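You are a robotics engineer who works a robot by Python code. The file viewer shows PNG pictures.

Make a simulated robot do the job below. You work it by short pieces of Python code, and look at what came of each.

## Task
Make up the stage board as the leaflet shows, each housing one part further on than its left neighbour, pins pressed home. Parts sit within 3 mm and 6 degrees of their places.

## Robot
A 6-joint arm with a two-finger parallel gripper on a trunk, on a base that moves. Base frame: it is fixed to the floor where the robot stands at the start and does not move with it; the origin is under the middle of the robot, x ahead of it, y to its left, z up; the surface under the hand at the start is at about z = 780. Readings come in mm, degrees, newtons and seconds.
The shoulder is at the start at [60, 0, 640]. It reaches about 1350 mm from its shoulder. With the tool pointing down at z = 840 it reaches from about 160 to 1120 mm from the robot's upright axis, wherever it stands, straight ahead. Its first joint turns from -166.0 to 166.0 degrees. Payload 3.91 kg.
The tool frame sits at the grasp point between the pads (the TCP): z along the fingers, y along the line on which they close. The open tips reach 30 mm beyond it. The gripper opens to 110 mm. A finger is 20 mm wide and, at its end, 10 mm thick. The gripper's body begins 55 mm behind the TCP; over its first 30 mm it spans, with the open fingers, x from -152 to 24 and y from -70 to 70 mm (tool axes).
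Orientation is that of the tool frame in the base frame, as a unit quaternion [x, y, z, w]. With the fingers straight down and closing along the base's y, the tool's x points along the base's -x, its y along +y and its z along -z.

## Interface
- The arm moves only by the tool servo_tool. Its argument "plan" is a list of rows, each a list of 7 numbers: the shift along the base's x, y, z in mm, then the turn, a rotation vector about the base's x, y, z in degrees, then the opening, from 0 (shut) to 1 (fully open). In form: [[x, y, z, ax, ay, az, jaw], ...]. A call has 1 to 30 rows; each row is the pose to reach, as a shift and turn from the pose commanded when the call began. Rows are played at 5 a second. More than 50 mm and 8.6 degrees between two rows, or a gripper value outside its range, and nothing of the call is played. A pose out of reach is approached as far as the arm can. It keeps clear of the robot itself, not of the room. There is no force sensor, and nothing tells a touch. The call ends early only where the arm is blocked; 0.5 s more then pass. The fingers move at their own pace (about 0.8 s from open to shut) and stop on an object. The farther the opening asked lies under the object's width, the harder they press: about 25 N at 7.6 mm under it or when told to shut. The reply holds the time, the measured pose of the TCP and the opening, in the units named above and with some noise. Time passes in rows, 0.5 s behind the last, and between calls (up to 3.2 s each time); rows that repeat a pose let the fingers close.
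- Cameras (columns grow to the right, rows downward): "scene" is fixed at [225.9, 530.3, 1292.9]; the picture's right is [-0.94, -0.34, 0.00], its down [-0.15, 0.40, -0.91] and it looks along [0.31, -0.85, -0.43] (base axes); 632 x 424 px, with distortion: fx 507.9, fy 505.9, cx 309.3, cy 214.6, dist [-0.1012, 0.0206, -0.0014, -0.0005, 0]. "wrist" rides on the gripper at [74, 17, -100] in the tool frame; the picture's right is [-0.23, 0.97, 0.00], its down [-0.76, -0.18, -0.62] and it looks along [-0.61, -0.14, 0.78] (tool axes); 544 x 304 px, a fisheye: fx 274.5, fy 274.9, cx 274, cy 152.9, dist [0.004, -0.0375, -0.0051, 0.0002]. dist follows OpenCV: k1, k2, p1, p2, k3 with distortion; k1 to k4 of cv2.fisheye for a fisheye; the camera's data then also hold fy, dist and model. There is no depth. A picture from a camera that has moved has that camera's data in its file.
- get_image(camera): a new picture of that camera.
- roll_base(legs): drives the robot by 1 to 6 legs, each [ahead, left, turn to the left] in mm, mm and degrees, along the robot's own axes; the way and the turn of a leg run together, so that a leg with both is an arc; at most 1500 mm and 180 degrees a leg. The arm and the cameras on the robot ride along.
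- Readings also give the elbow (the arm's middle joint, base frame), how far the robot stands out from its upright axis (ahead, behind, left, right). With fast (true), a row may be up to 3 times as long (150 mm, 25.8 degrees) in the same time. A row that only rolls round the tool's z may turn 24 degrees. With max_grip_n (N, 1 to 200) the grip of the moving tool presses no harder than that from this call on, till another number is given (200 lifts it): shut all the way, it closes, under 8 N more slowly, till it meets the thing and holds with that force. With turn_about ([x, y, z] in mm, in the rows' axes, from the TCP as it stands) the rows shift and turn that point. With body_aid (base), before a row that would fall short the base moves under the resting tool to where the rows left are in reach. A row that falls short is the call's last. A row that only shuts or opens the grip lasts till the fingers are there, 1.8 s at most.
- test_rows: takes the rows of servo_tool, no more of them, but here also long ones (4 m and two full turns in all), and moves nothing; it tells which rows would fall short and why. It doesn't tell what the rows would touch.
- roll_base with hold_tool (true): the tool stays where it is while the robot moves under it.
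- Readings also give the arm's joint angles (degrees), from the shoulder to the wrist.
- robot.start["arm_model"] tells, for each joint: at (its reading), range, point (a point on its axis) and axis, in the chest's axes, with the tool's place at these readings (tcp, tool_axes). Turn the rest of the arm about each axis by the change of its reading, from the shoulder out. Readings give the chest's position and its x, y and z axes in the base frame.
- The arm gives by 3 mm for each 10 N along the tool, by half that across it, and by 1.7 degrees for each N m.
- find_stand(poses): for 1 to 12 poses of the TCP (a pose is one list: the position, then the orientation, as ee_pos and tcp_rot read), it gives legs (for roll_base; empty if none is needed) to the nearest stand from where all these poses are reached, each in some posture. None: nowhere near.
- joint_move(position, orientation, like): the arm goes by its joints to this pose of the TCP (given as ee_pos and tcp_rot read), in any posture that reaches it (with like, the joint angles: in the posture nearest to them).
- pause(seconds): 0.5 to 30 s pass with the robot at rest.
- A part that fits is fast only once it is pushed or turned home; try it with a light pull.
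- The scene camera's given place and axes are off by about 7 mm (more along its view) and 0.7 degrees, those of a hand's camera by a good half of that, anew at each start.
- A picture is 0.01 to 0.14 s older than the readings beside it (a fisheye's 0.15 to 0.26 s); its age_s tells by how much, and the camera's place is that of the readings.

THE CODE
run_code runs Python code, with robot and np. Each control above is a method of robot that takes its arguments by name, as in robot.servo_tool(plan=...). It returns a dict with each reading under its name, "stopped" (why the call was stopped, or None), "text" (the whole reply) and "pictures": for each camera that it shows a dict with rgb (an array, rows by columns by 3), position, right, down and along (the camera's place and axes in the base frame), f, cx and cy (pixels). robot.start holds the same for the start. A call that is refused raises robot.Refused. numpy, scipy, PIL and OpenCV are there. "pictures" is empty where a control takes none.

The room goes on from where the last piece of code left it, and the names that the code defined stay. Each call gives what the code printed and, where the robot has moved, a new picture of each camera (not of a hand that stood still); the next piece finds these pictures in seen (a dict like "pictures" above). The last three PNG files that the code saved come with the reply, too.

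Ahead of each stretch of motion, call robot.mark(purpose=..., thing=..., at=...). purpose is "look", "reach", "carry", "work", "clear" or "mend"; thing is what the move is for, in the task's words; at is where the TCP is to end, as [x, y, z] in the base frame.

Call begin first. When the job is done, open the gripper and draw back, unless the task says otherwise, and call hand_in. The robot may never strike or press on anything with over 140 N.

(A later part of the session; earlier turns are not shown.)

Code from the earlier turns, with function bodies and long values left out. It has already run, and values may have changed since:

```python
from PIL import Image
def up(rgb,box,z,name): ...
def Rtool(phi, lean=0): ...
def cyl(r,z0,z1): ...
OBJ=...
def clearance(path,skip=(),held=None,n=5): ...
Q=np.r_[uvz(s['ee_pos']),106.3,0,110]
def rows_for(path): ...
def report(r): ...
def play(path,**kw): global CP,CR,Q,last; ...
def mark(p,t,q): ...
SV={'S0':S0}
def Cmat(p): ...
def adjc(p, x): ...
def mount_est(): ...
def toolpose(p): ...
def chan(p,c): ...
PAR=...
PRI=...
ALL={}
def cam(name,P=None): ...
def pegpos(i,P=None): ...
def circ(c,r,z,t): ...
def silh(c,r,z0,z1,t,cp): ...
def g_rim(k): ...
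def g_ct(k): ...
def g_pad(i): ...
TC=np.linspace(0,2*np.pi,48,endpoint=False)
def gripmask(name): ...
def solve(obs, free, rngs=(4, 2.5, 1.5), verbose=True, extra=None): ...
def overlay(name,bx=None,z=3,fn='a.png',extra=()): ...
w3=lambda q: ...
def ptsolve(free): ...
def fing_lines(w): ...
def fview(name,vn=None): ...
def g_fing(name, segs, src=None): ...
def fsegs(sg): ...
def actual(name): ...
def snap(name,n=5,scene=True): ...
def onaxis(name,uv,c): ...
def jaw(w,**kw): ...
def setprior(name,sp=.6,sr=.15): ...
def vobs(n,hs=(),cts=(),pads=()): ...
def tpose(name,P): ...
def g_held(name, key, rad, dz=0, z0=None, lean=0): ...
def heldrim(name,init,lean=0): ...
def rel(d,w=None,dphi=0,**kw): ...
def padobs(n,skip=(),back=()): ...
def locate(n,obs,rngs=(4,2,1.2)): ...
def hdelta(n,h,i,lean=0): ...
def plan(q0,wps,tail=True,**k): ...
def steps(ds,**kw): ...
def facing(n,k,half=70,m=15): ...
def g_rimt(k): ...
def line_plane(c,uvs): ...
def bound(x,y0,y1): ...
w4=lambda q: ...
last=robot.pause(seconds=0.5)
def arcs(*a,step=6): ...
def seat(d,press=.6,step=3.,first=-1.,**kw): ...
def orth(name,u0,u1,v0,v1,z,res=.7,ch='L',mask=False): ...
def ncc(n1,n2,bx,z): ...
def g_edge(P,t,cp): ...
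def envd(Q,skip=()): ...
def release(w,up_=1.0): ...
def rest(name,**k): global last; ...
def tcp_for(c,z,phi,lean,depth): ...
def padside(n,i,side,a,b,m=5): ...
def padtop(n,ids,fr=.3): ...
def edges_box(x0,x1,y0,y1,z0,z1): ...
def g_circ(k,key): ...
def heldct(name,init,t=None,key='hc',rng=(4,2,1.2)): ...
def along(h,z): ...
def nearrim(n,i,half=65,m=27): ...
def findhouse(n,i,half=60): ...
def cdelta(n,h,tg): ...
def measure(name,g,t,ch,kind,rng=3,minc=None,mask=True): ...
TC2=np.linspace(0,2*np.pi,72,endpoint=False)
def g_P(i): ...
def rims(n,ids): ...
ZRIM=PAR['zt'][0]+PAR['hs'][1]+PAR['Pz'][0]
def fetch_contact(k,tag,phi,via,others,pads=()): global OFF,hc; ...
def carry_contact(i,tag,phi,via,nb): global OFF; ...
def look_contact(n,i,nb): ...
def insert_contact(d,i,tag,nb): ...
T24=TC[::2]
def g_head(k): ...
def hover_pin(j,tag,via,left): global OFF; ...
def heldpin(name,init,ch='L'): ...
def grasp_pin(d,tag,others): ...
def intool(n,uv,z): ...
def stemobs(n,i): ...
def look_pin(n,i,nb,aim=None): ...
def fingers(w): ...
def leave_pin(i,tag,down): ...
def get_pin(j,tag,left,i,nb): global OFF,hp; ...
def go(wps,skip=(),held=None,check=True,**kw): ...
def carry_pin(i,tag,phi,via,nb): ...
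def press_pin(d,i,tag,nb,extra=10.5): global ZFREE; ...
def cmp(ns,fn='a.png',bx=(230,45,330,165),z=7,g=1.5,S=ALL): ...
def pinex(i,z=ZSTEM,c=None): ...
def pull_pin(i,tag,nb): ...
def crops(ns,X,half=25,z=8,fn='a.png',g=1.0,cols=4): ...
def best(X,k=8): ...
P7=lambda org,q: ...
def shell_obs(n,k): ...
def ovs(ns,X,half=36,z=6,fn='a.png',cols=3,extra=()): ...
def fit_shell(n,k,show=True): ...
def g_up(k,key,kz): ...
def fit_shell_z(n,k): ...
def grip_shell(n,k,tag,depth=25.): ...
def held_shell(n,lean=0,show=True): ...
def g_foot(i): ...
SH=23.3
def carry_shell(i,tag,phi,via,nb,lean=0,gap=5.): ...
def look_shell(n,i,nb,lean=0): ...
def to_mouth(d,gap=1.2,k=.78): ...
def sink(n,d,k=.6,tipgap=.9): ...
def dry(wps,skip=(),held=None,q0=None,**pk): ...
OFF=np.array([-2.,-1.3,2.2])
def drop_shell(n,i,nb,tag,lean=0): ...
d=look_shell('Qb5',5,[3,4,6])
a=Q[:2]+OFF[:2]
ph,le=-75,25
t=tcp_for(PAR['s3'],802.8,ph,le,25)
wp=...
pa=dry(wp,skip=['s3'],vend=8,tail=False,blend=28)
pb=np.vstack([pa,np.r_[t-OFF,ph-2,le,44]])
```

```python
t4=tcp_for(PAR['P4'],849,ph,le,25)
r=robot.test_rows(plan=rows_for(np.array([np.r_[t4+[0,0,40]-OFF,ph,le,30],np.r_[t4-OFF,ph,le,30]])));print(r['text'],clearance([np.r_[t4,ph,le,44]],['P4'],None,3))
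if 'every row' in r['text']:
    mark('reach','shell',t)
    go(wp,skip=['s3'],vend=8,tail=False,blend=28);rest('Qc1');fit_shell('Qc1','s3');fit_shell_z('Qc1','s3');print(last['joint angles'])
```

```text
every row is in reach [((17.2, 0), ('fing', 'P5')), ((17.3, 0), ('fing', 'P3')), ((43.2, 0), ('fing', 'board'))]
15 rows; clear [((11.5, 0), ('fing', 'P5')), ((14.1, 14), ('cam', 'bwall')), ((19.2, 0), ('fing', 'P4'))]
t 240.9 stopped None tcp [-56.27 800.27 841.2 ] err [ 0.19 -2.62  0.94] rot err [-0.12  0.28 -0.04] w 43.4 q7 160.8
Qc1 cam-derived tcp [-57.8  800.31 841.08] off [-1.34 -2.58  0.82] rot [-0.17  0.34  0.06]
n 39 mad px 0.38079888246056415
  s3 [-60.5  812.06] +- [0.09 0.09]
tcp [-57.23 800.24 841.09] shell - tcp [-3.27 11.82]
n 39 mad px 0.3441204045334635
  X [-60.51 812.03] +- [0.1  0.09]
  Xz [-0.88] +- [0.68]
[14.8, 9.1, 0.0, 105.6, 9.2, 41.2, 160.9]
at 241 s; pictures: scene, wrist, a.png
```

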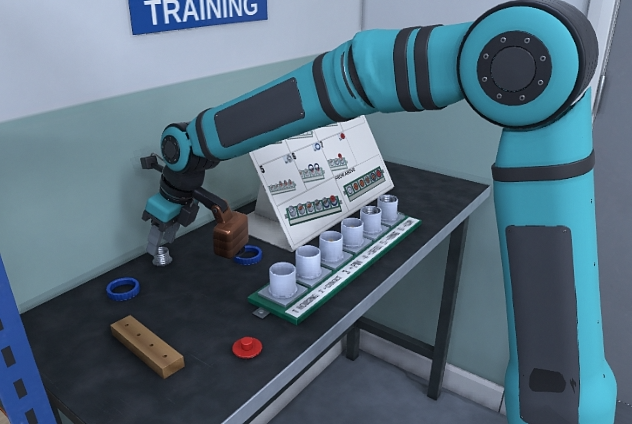

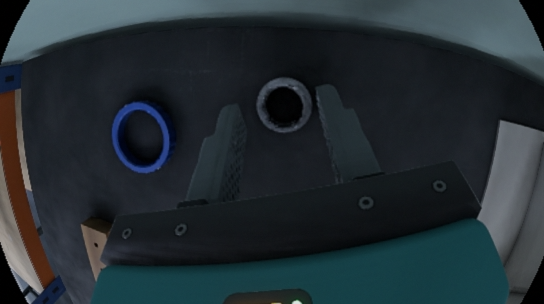

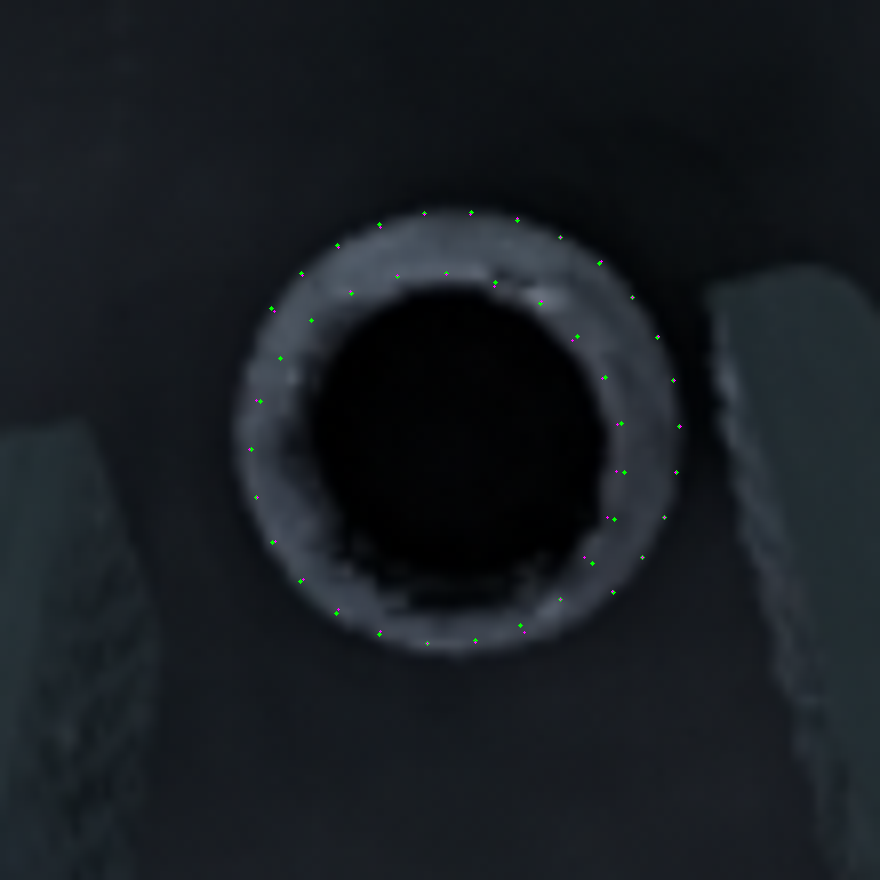

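```python
def grip_shell(n,k,tag,h):
    o,R=actual(n);top=np.r_[PAR[k],PAR['zt'][0]+PAR['stop'][1]];d=top-(o+R@h);print('d',d)
    steps([np.r_[d[:2]*.8*min(1,f*1.6),d[2]*f] for f in(.25,.6,.88,1)]);jaw(24.);snap(tag)
    o,R=actual(tag);PAR['hsh']=R.T@(top-o);print('expected in tool',PAR['hsh'])
grip_shell('Qc1','s3','Qc2',[-1.5,-.2,24.6]);h0=PAR['hsh'].copy();held_shell('Qc2',25)
```

```text
d [ -0.62   3.2  -15.37]
t 242.6 stopped None tcp [-58.87 802.74 827.9 ] err [-1.91 -2.71  3.01] rot err [-0.12  0.28 -0.04] w 43.4 q7 160.6
t 243.5 stopped None tcp [-59.35 802.6  828.2 ] err [-2.39 -2.85  3.31] rot err [-0.02 -0.07 -0.01] w 28.9 q7 161.0
Qc2 cam-derived tcp [-59.79 804.02 827.11] off [-2.83 -1.44  2.22] rot [ 0.04 -0.    0.07]
expected in tool [-3.09  1.4  25.41]
n 42 mad px 0.26638341632465423
  hsh [-2.3  -0.23 25.23] +- [0.22 0.12 0.41]
at 243 s; pictures: scene, wrist, a.png
```

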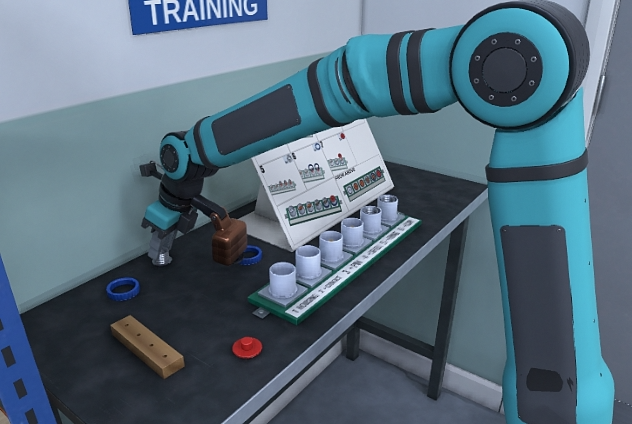

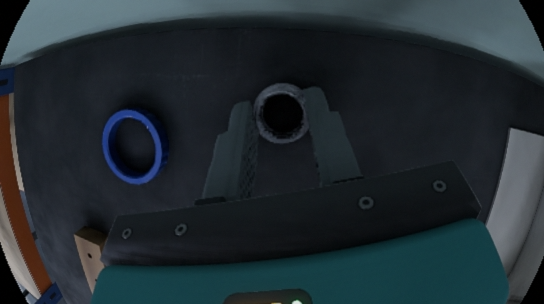

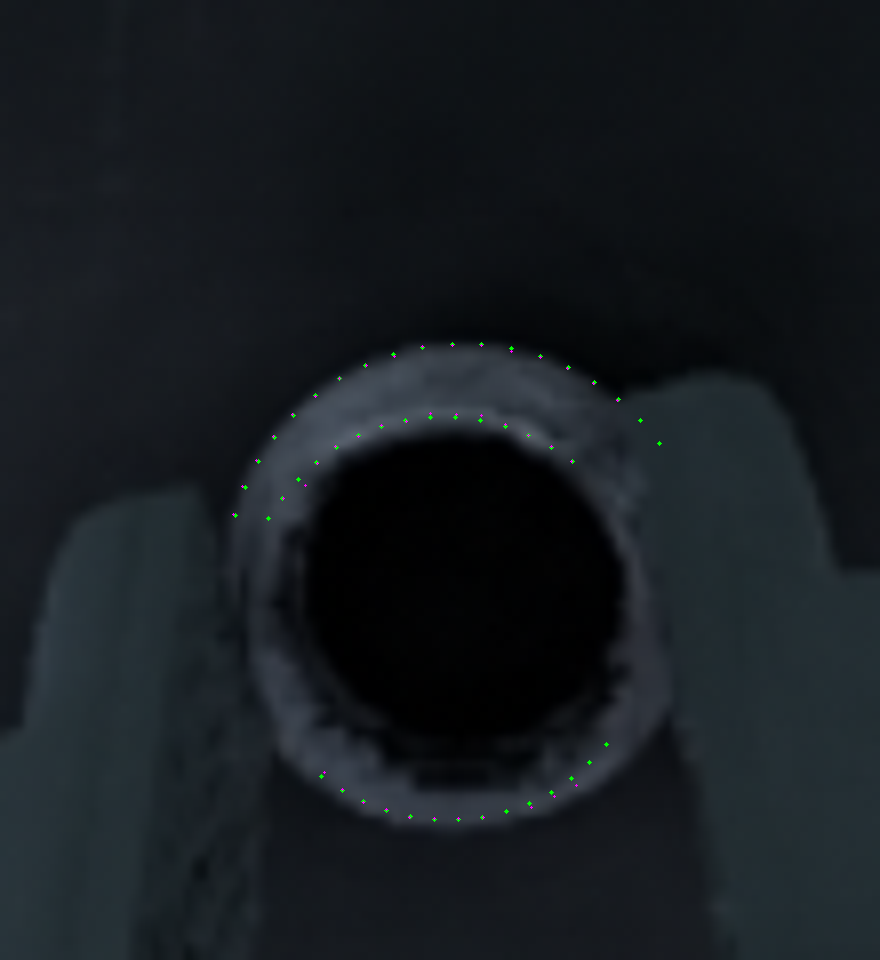

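```python
del OBJ['s3'];a=Q[:2]+OFF[:2];ph,le=-75,25
d=carry_shell(4,'Qc3',ph,[[a[0]+1,a[1]-4,858,ph,le,24],[a[0]+25,a[1]-70,903,ph,le,24],[85,570,910,ph,le,24],[165,535,910,ph,le,24]],[3,5,6],lean=25,gap=4.5)
```

```text
15 rows; clear [((4.3, 14), ('held', 'P4')), ((11.6, 0), ('held', 'table')), ((13.1, 0), ('cam', 'bwall'))]
t 246.8 stopped None tcp [204.2  531.27 892.5 ] err [-1.9  -1.12  2.24] rot err [-0.02 -0.07 -0.01] w 28.9 q7 121.8
Qc3 cam-derived tcp [202.6  532.03 892.29] off [-3.5  -0.36  2.03] rot [ 0.04 -0.07 -0.01]
Qc3 n 224 mad 0.30 tcp [204.23 531.41 893.59] off [-1.87 -0.98  3.33] vs read [0.22 0.2  0.99] rot [-0.11  0.   -0.19]
own rim says [-0.57  1.59] 9
delta [-0.16 -0.28 -5.61]
at 247 s; pictures: scene, wrist, b.png
```

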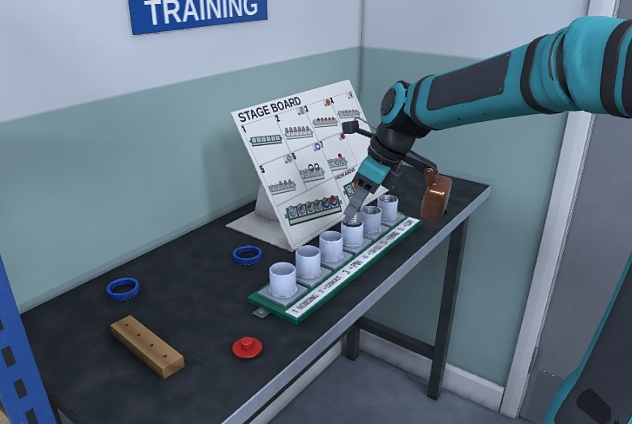

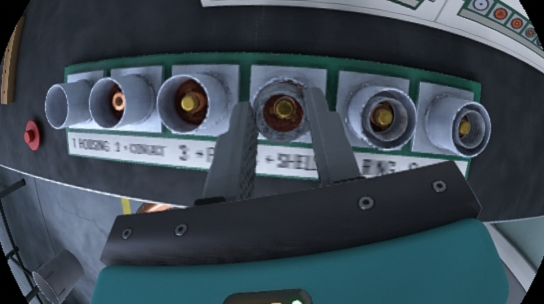

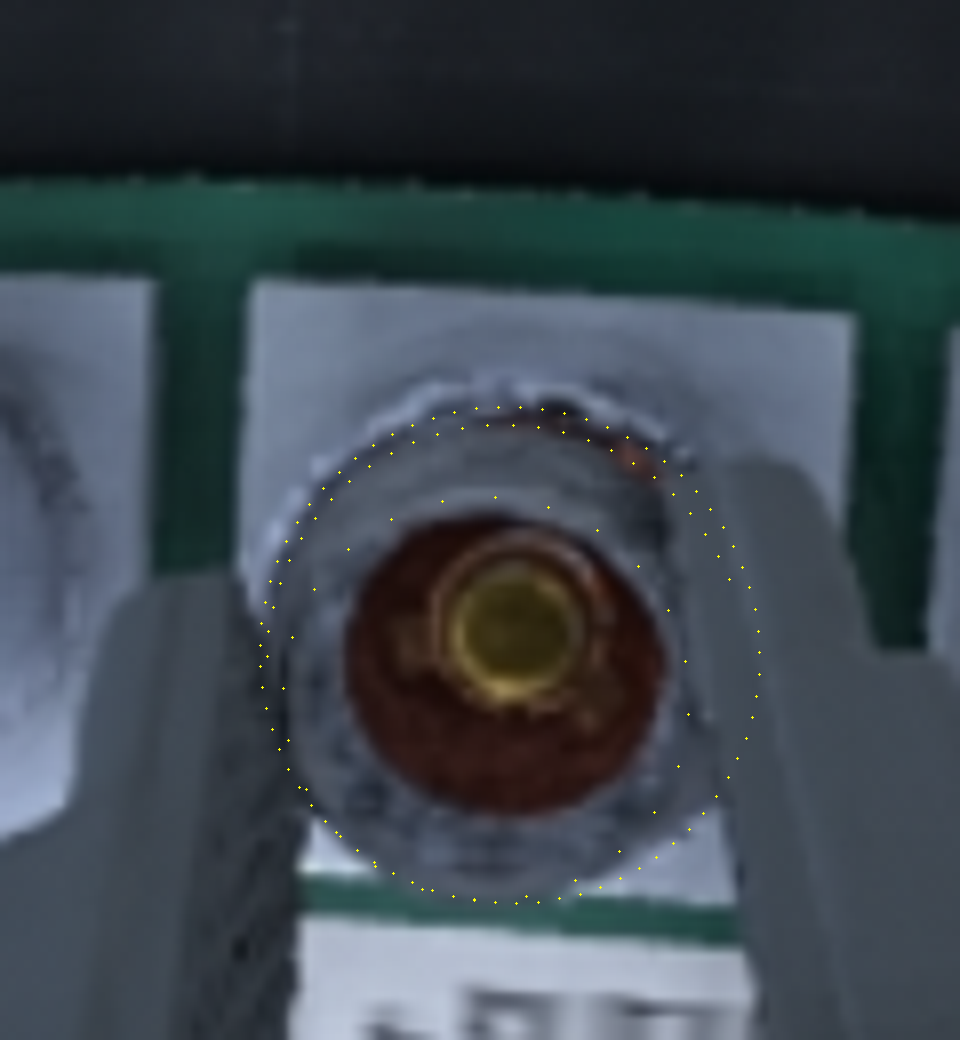

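```python
old={i:PAR['P%d'%i].copy() for i in range(1,7)}
for i in range(1,7): PRI['P%d'%i]=(old[i].copy(),np.array([2.,2.]))
vs={'Qa3':[3,4,5],'Qa4':[3,4,5],'Qa6':[3,4,5],'Qb3':[2,3,4,6],'Qb4':[2,3,4,6],'Qb6':[2,3,4,6],'Qc3':[2,3,5,6]}
ob=[]
for n,ids in vs.items():
    setprior(n,.8,.15);ob+=padtop(n,[2,3,4,5,6] if n[1]!='a' else [3,4,5,6],.22)+rims(n,[i for i in ids if not(n[1]=='a' and i==5)])
solve(ob,['d'+n for n in vs]+['P2','P3','P4','P5','P6'],rngs=(3,2,1.2),verbose=False)
print('mad',np.median(abs(np.concatenate(solve.out)))*1.48)
for i in range(2,7): print(i,PAR['P%d'%i],PAR['P%d'%i]-old[i],PAR['P%d'%i]-pegpos(i))
overlay('Qc3',(60,50,500,170),3,'a.png');overlay('Qb6',(0,20,440,160),3,'c.png')
d=look_shell('Qc3',4,[2,3,5,6],25)
```

```text
mad 0.18083394694565477
2 [ 58.51 542.02] [ 1.04 -0.09] [0.79 0.53]
3 [129.97 541.48] [ 0.53 -0.35] [0.25 0.31]
4 [201.56 539.89] [-0.09  0.58] [-0.15 -0.98]
5 [274.14 539.88] [-0.29 -0.38] [ 0.43 -0.68]
6 [346.47 539.86] [-0.06  0.39] [ 0.75 -0.39]
Qc3 n 293 mad 0.13 tcp [204.46 531.12 893.08] off [-1.63 -1.27  2.82] vs read [ 0.46 -0.09  0.48] rot [-0.03  0.01 -0.07]
own rim says [-0.25  0.94] 14
delta [-0.46  0.56 -5.12]
at 247 s; pictures: a.png, c.png, b.png
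```

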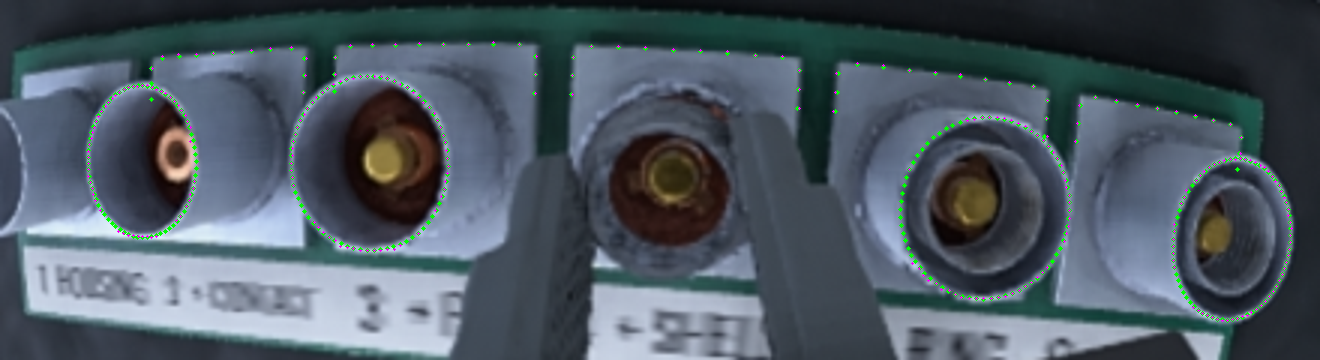

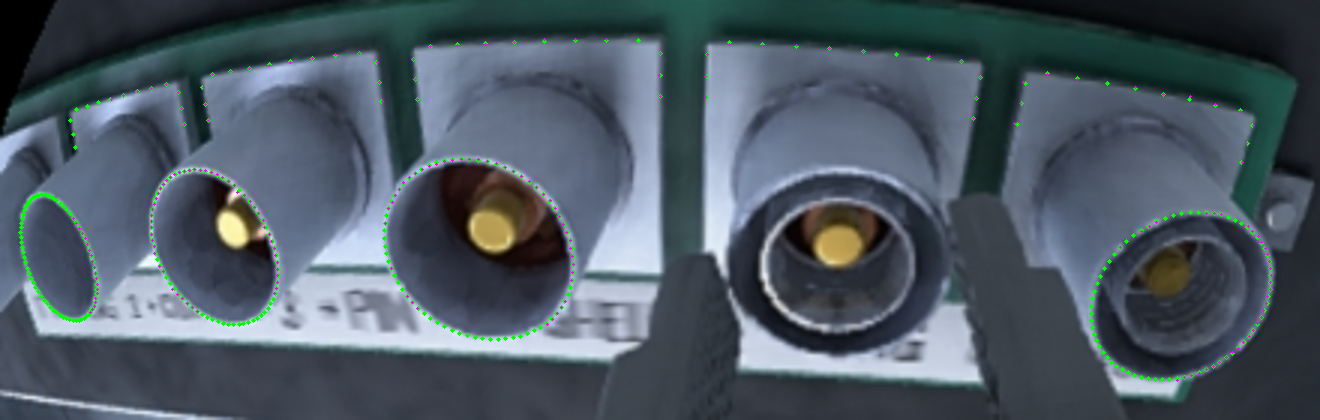

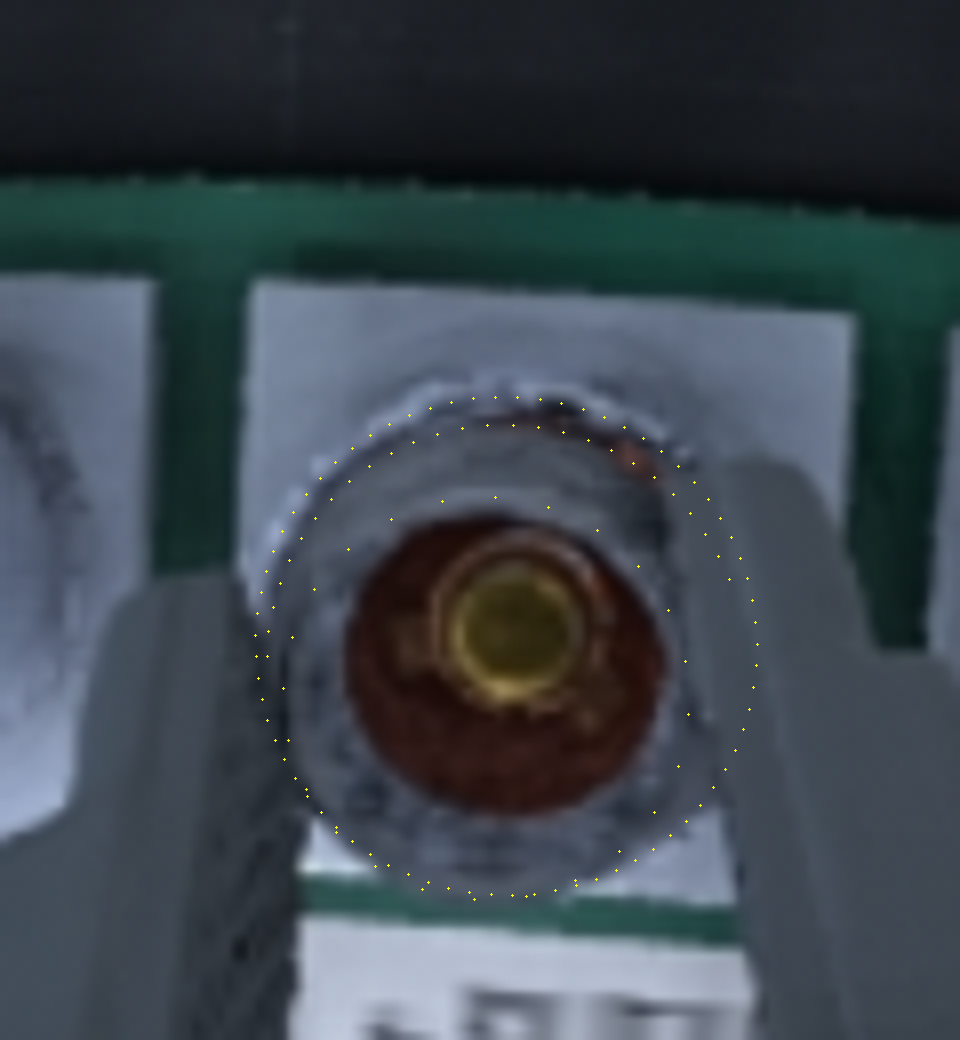

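```python
to_mouth(d+[0,.25,0]);rest('Qc4');d=look_shell('Qc4',4,[2,3,5,6],25)
```

```text
t 248.2 stopped None tcp [203.87 531.69 888.6 ] err [-1.87 -1.33  2.25] rot err [-0.02 -0.07 -0.01] w 28.9 q7 121.7
Qc4 cam-derived tcp [202.68 531.71 888.69] off [-3.06 -1.31  2.34] rot [ 0.02 -0.15  0.08]
Qc4 n 302 mad 0.14 tcp [204.09 531.3  889.08] off [-1.65 -1.72  2.74] vs read [ 0.29 -0.27  0.48] rot [ 0.01 -0.03 -0.06]
own rim says [-0.62  1.06] 14
delta [-0.11  0.37 -1.12]
at 249 s; pictures: scene, wrist, b.png
```

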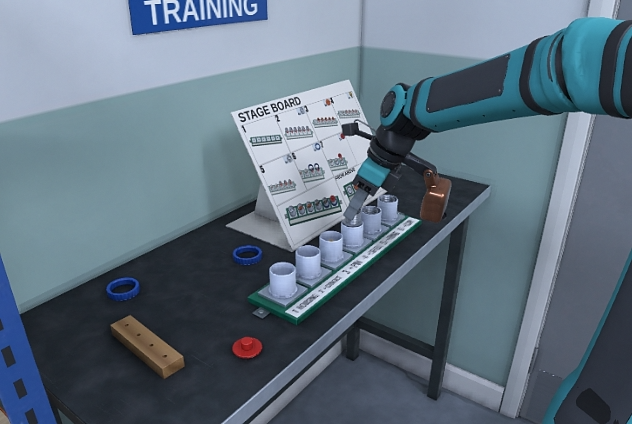

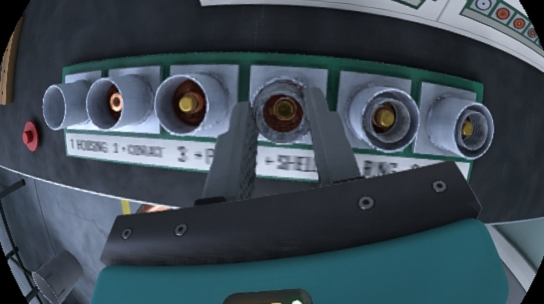

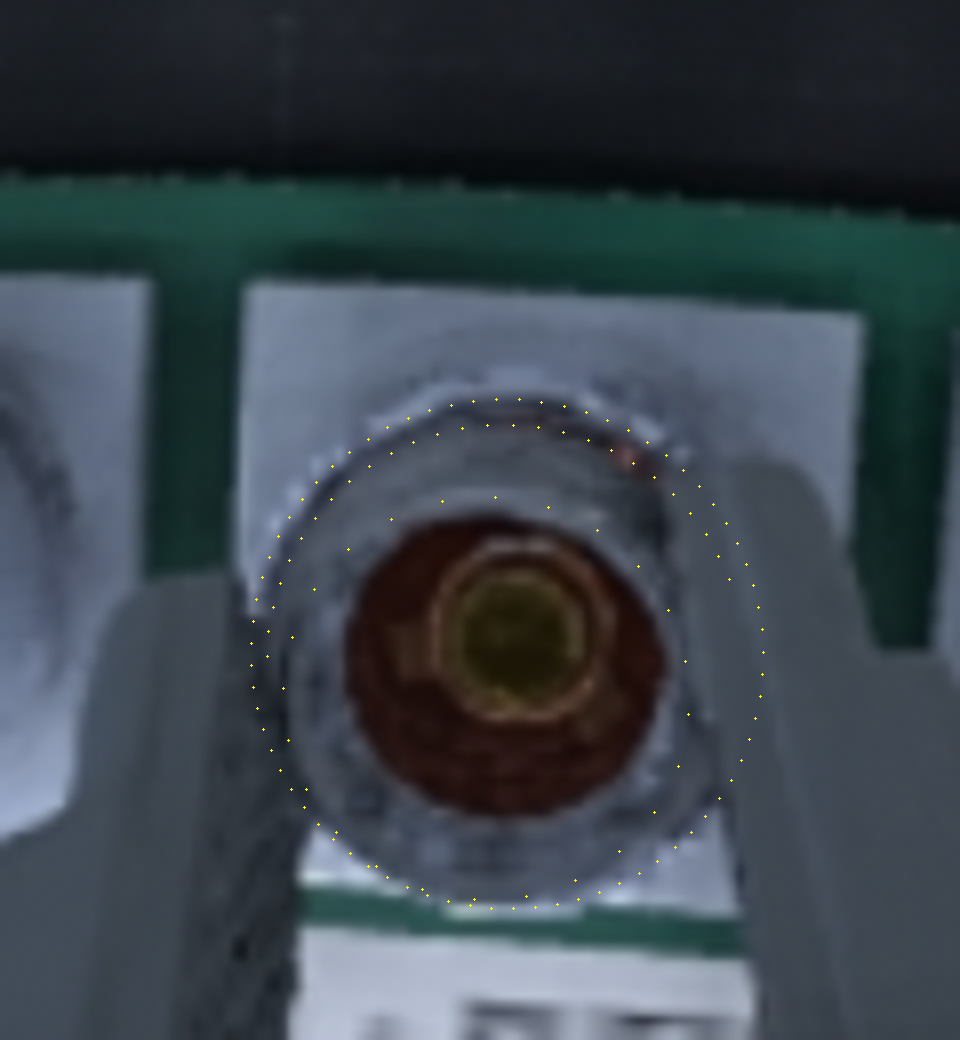

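```python
o,R=actual('Qc4');zc=(o+R@[-10,0,30])[2];z=ZRIM+.7-zc;print(z)
steps([[-.15,.45,x] for x in[-.8,-2.2,-4.2,z*.45,z*.68,z*.88,z]]);rest('Qc5');d=look_shell('Qc5',4,[2,3,5,6],25)
if d[2]>12.5: drop_shell('Qc5',4,[2,3,5,6],'Qc6')
```

```text
-16.149428210159726
t 250.4 stopped None tcp [203.74 532.49 873.4 ] err [-1.85 -0.98  3.2 ] rot err [-0.05  0.04  0.02] w 28.9 q7 120.9
Qc5 cam-derived tcp [202.89 533.13 872.63] off [-2.7  -0.34  2.43] rot [ 0.    0.02 -0.02]
Qc5 n 294 mad 0.14 tcp [204.04 532.03 873.11] off [-1.55 -1.44  2.91] vs read [ 0.4  -0.43 -0.19] rot [-0.    0.02 -0.07]
own rim says [-0.88  0.3 ] 12
delta [-0.04 -0.36 14.86]
t 251.6 stopped None tcp [203.23 533.17 872.7 ] err [-2.36 -0.3   2.5 ] rot err [-0.05  0.01  0.13] w 41.9 q7 120.9
Qc6 cam-derived tcp [203.43 533.09 871.83] off [-2.16 -0.38  1.64] rot [-0.01 -0.01  0.12]
Qc6 n 292 mad 0.11 tcp [204.11 531.66 871.8 ] off [-1.48 -1.8   1.61] vs read [ 0.89 -1.51 -0.9 ] rot [-0.11  0.03 -0.07]
at 252 s; pictures: scene, wrist, b.png, c.png, a.png
```

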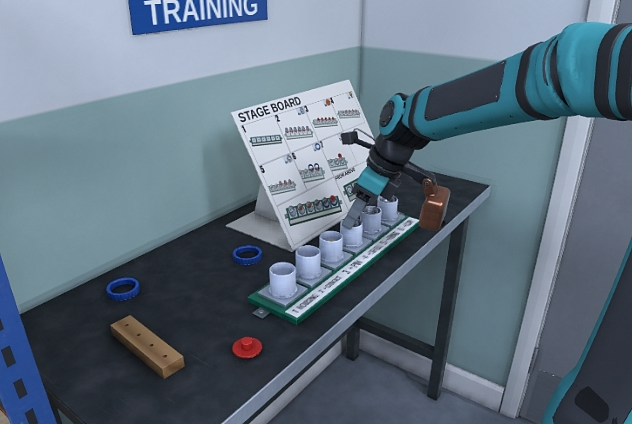

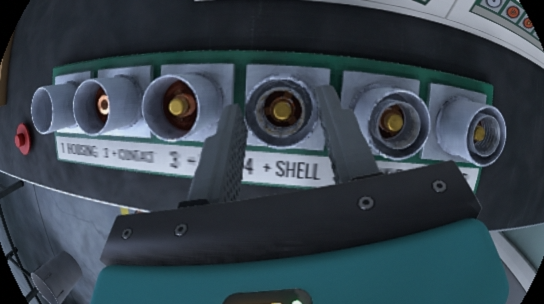

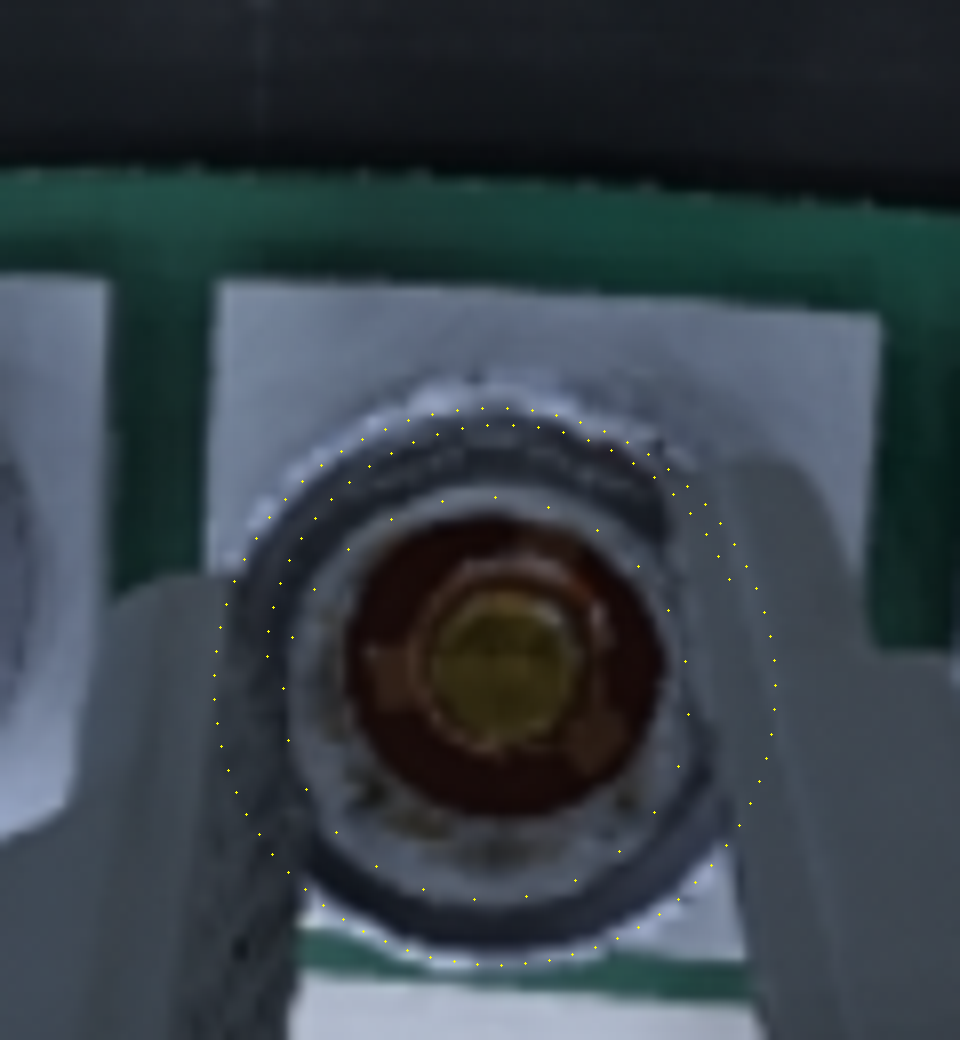

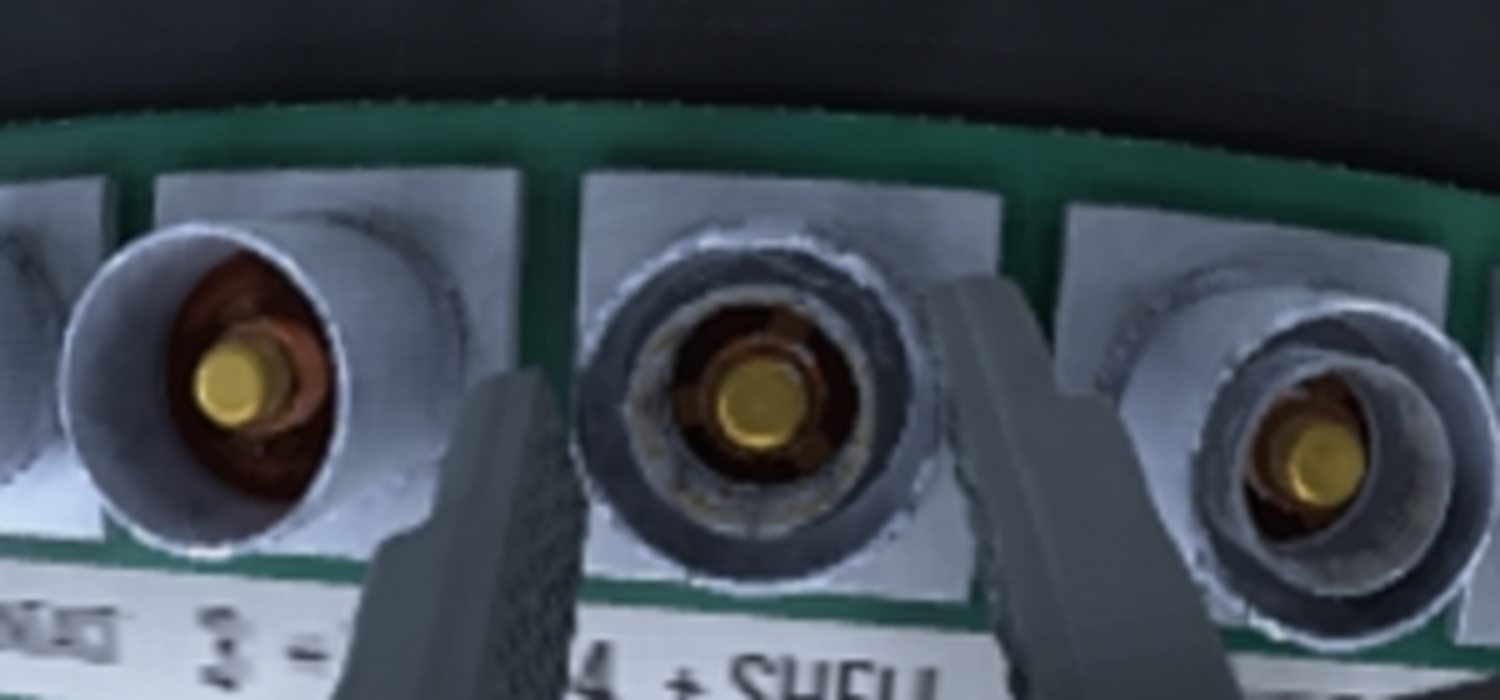

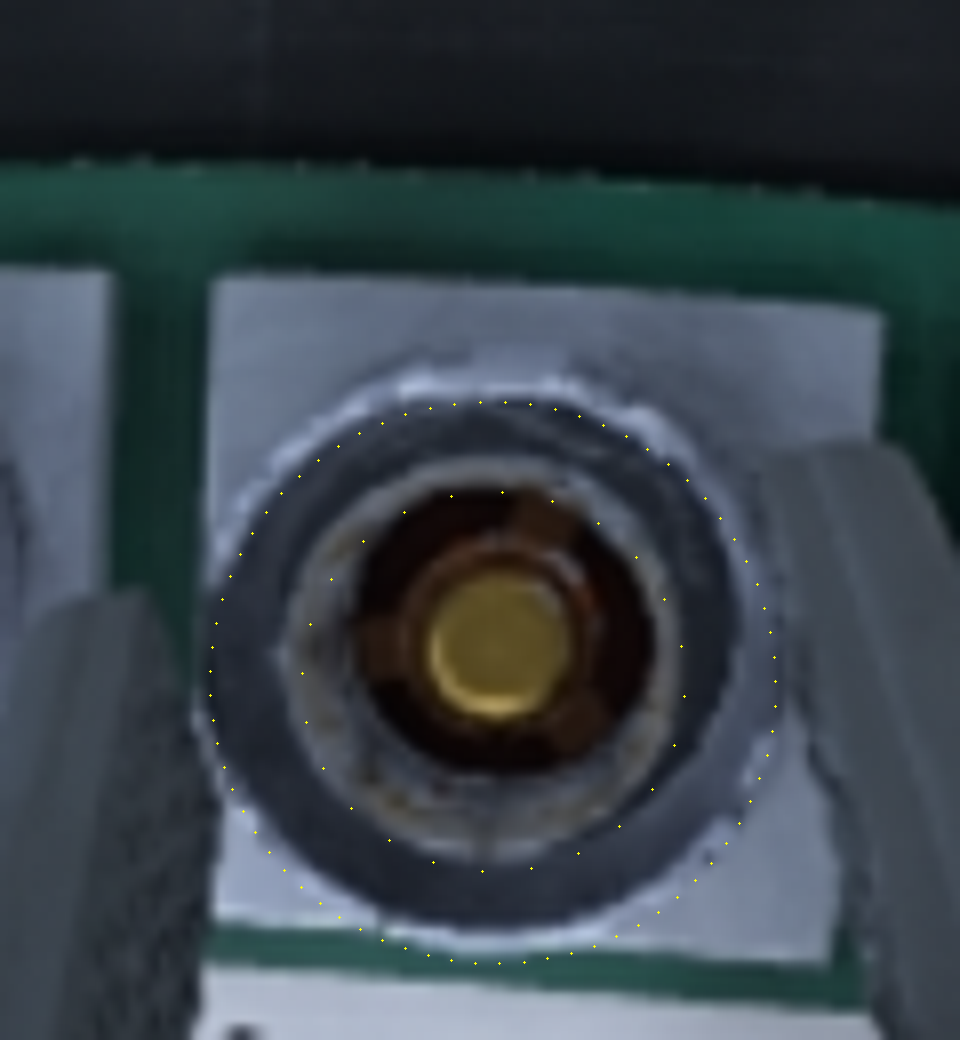

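```python
n='Qc6';solve([(n,g_P(4),TC2,'L','ridge',None)],['P4'],rngs=(4,2,1.2));print(PAR['P4']-pegpos(4))
crops(['Qb1','Qb2','Qc1','Qc2'],[*OBJ['r2'][:2],786],half=56,z=6,fn='a.png',cols=2,g=1.7)
crops(['F1','E1','K1','K2','M2','Qb1'],[*OBJ['r1'][:2],786],half=40,z=6,fn='b.png',cols=3,g=1.7)
p=SV['Qc6'];Image.fromarray(np.hstack([np.array(Image.fromarray(p['rgb']).crop(b).resize((600,480),Image.BICUBIC)) for b in[(98,268,148,308),(222,234,272,274),(222,327,272,367)]])).save('c.png')
```

```text
n 48 mad px 0.431098511058575
  P4 [200.93 541.3 ] +- [0.09 0.07]
[-0.79  0.44]
at 252 s; pictures: a.png, b.png, c.png
```

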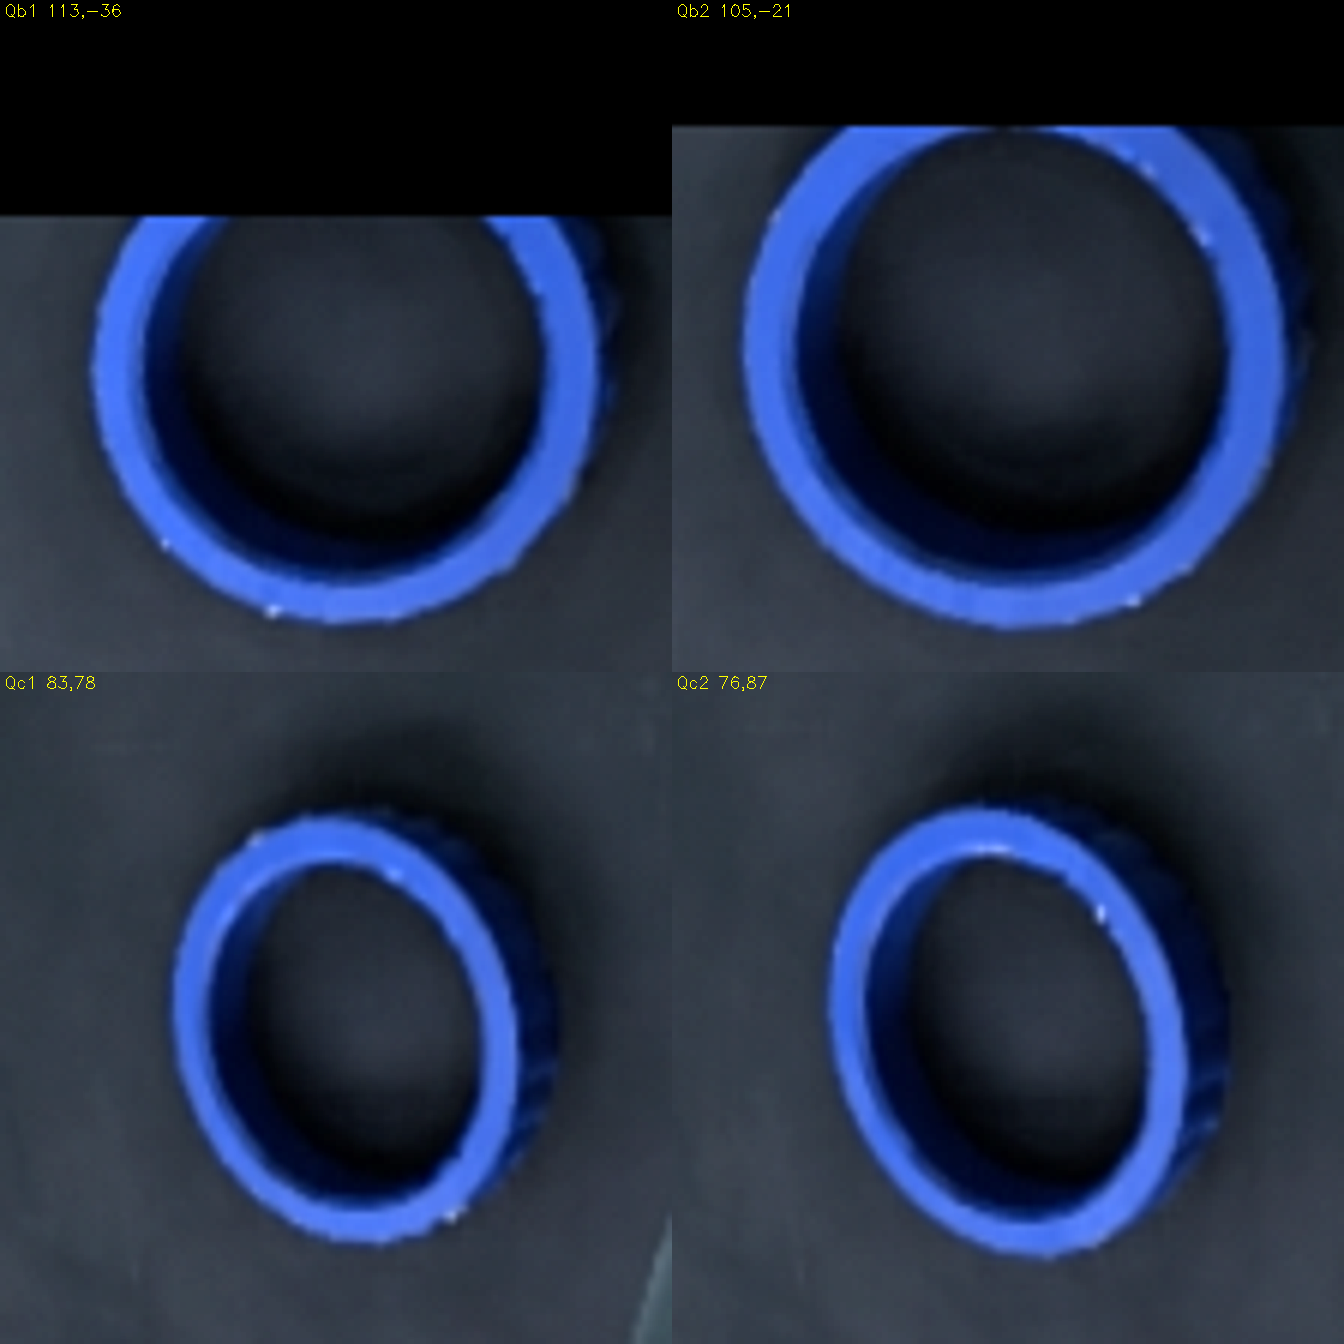

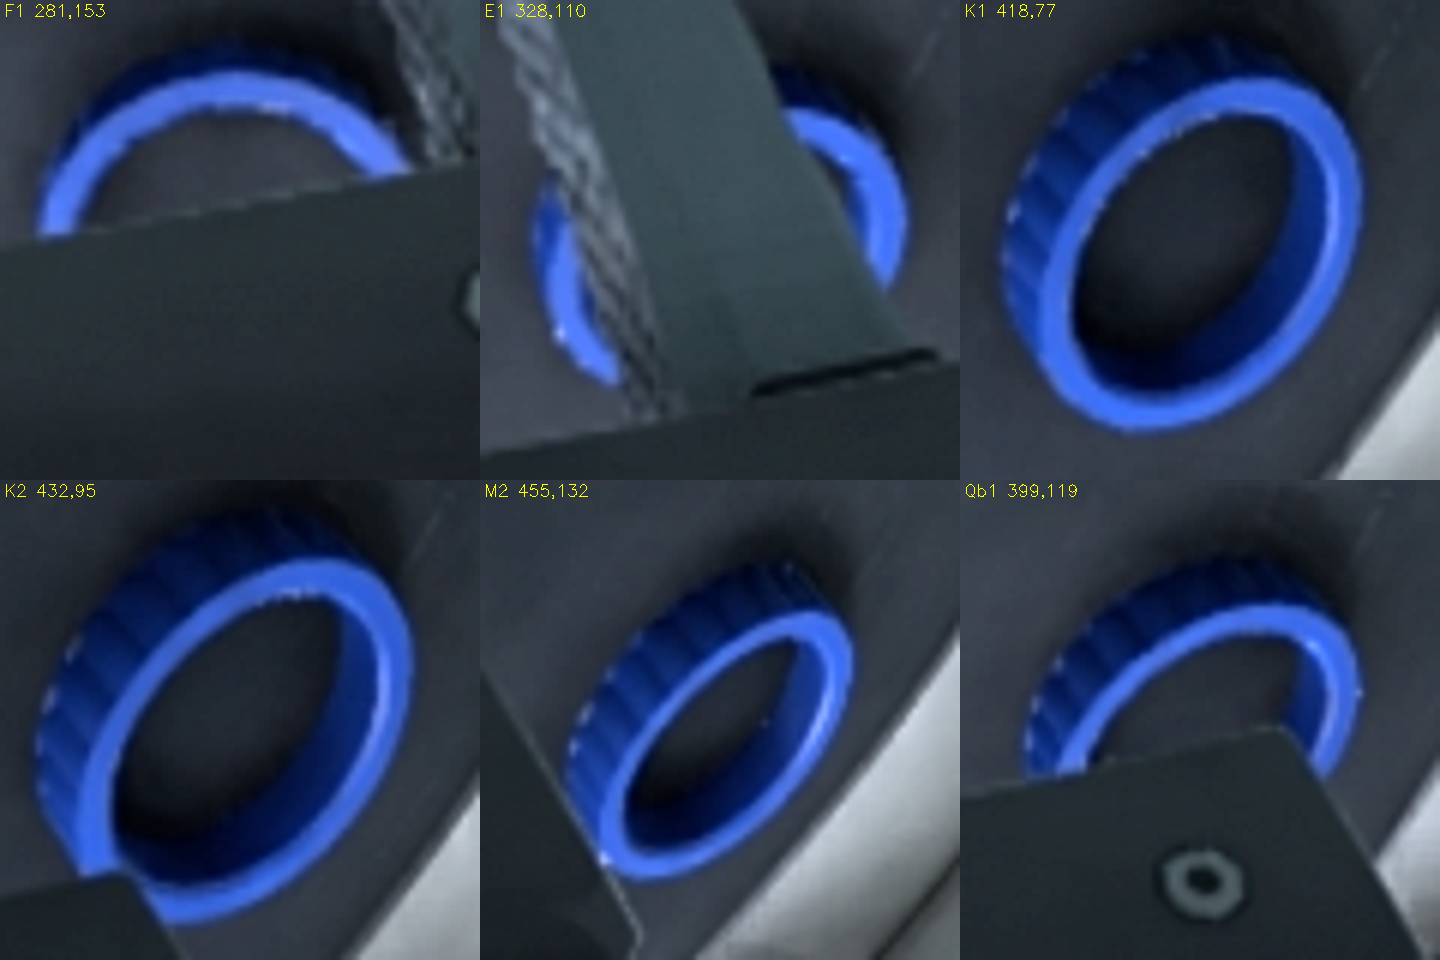

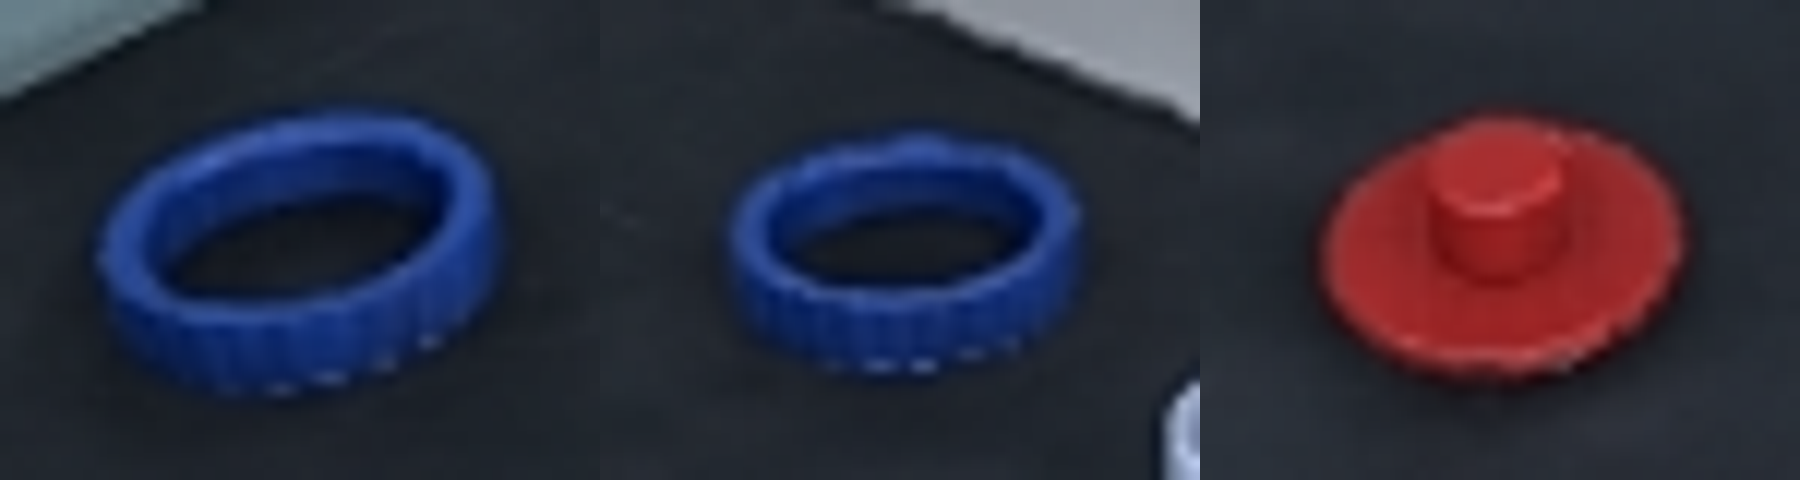

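```python
PAR['r1']=np.array(OBJ['r1'][:2],float);PAR['r2']=np.array(OBJ['r2'][:2],float)
PAR['rg']=np.array([28.5,23.,11.])
def g_rg(k,j): return lambda P,t,cp:circ(P[k],P['rg'][j],P['zt'][0]+P['rg'][2],t)
def ring_obs(n,k): return [(n,g_rg(k,0),TC,'L','out','brg'),(n,g_rg(k,1),TC,'L','in','brg2')]
v2=['Qb1','Qb2','Qc1','Qc2'];v1=['K1','K2','M2','F1','Qb1']
ob=sum([ring_obs(n,'r2') for n in v2]+[ring_obs(n,'r1') for n in v1],[])
solve(ob,['r1','r2','rg'],rngs=(6,4,2.5),verbose=False)
for n in v1+v2: setprior(n,.8,.15)
sv={n:PAR['d'+n].copy() for n in v1+v2}
solve(ob,['r1','r2','rg']+['d'+n for n in set(v1+v2)],rngs=(2.5,1.5),verbose=False);print(PAR['r1'],PAR['r2'],PAR['rg'],np.median(abs(np.concatenate(solve.out)))*1.48)
ex=lambda k:[circ(PAR[k],PAR['rg'][0],779.5,T24)[0],circ(PAR[k],PAR['rg'][1],779.5,T24)[0]]
ovs(v2,[*PAR['r2'],786],half=56,z=6,cols=2,extra=ex('r2'));ovs(v1[:3],[*PAR['r1'],786],half=42,z=6,cols=3,fn='b.png',extra=ex('r1'))
```

```text
[ 51.63 687.99] [-171.81  783.5 ] [28.12 22.94  8.22] 0.3418334996295531
at 252 s; pictures: a.png, b.png
```

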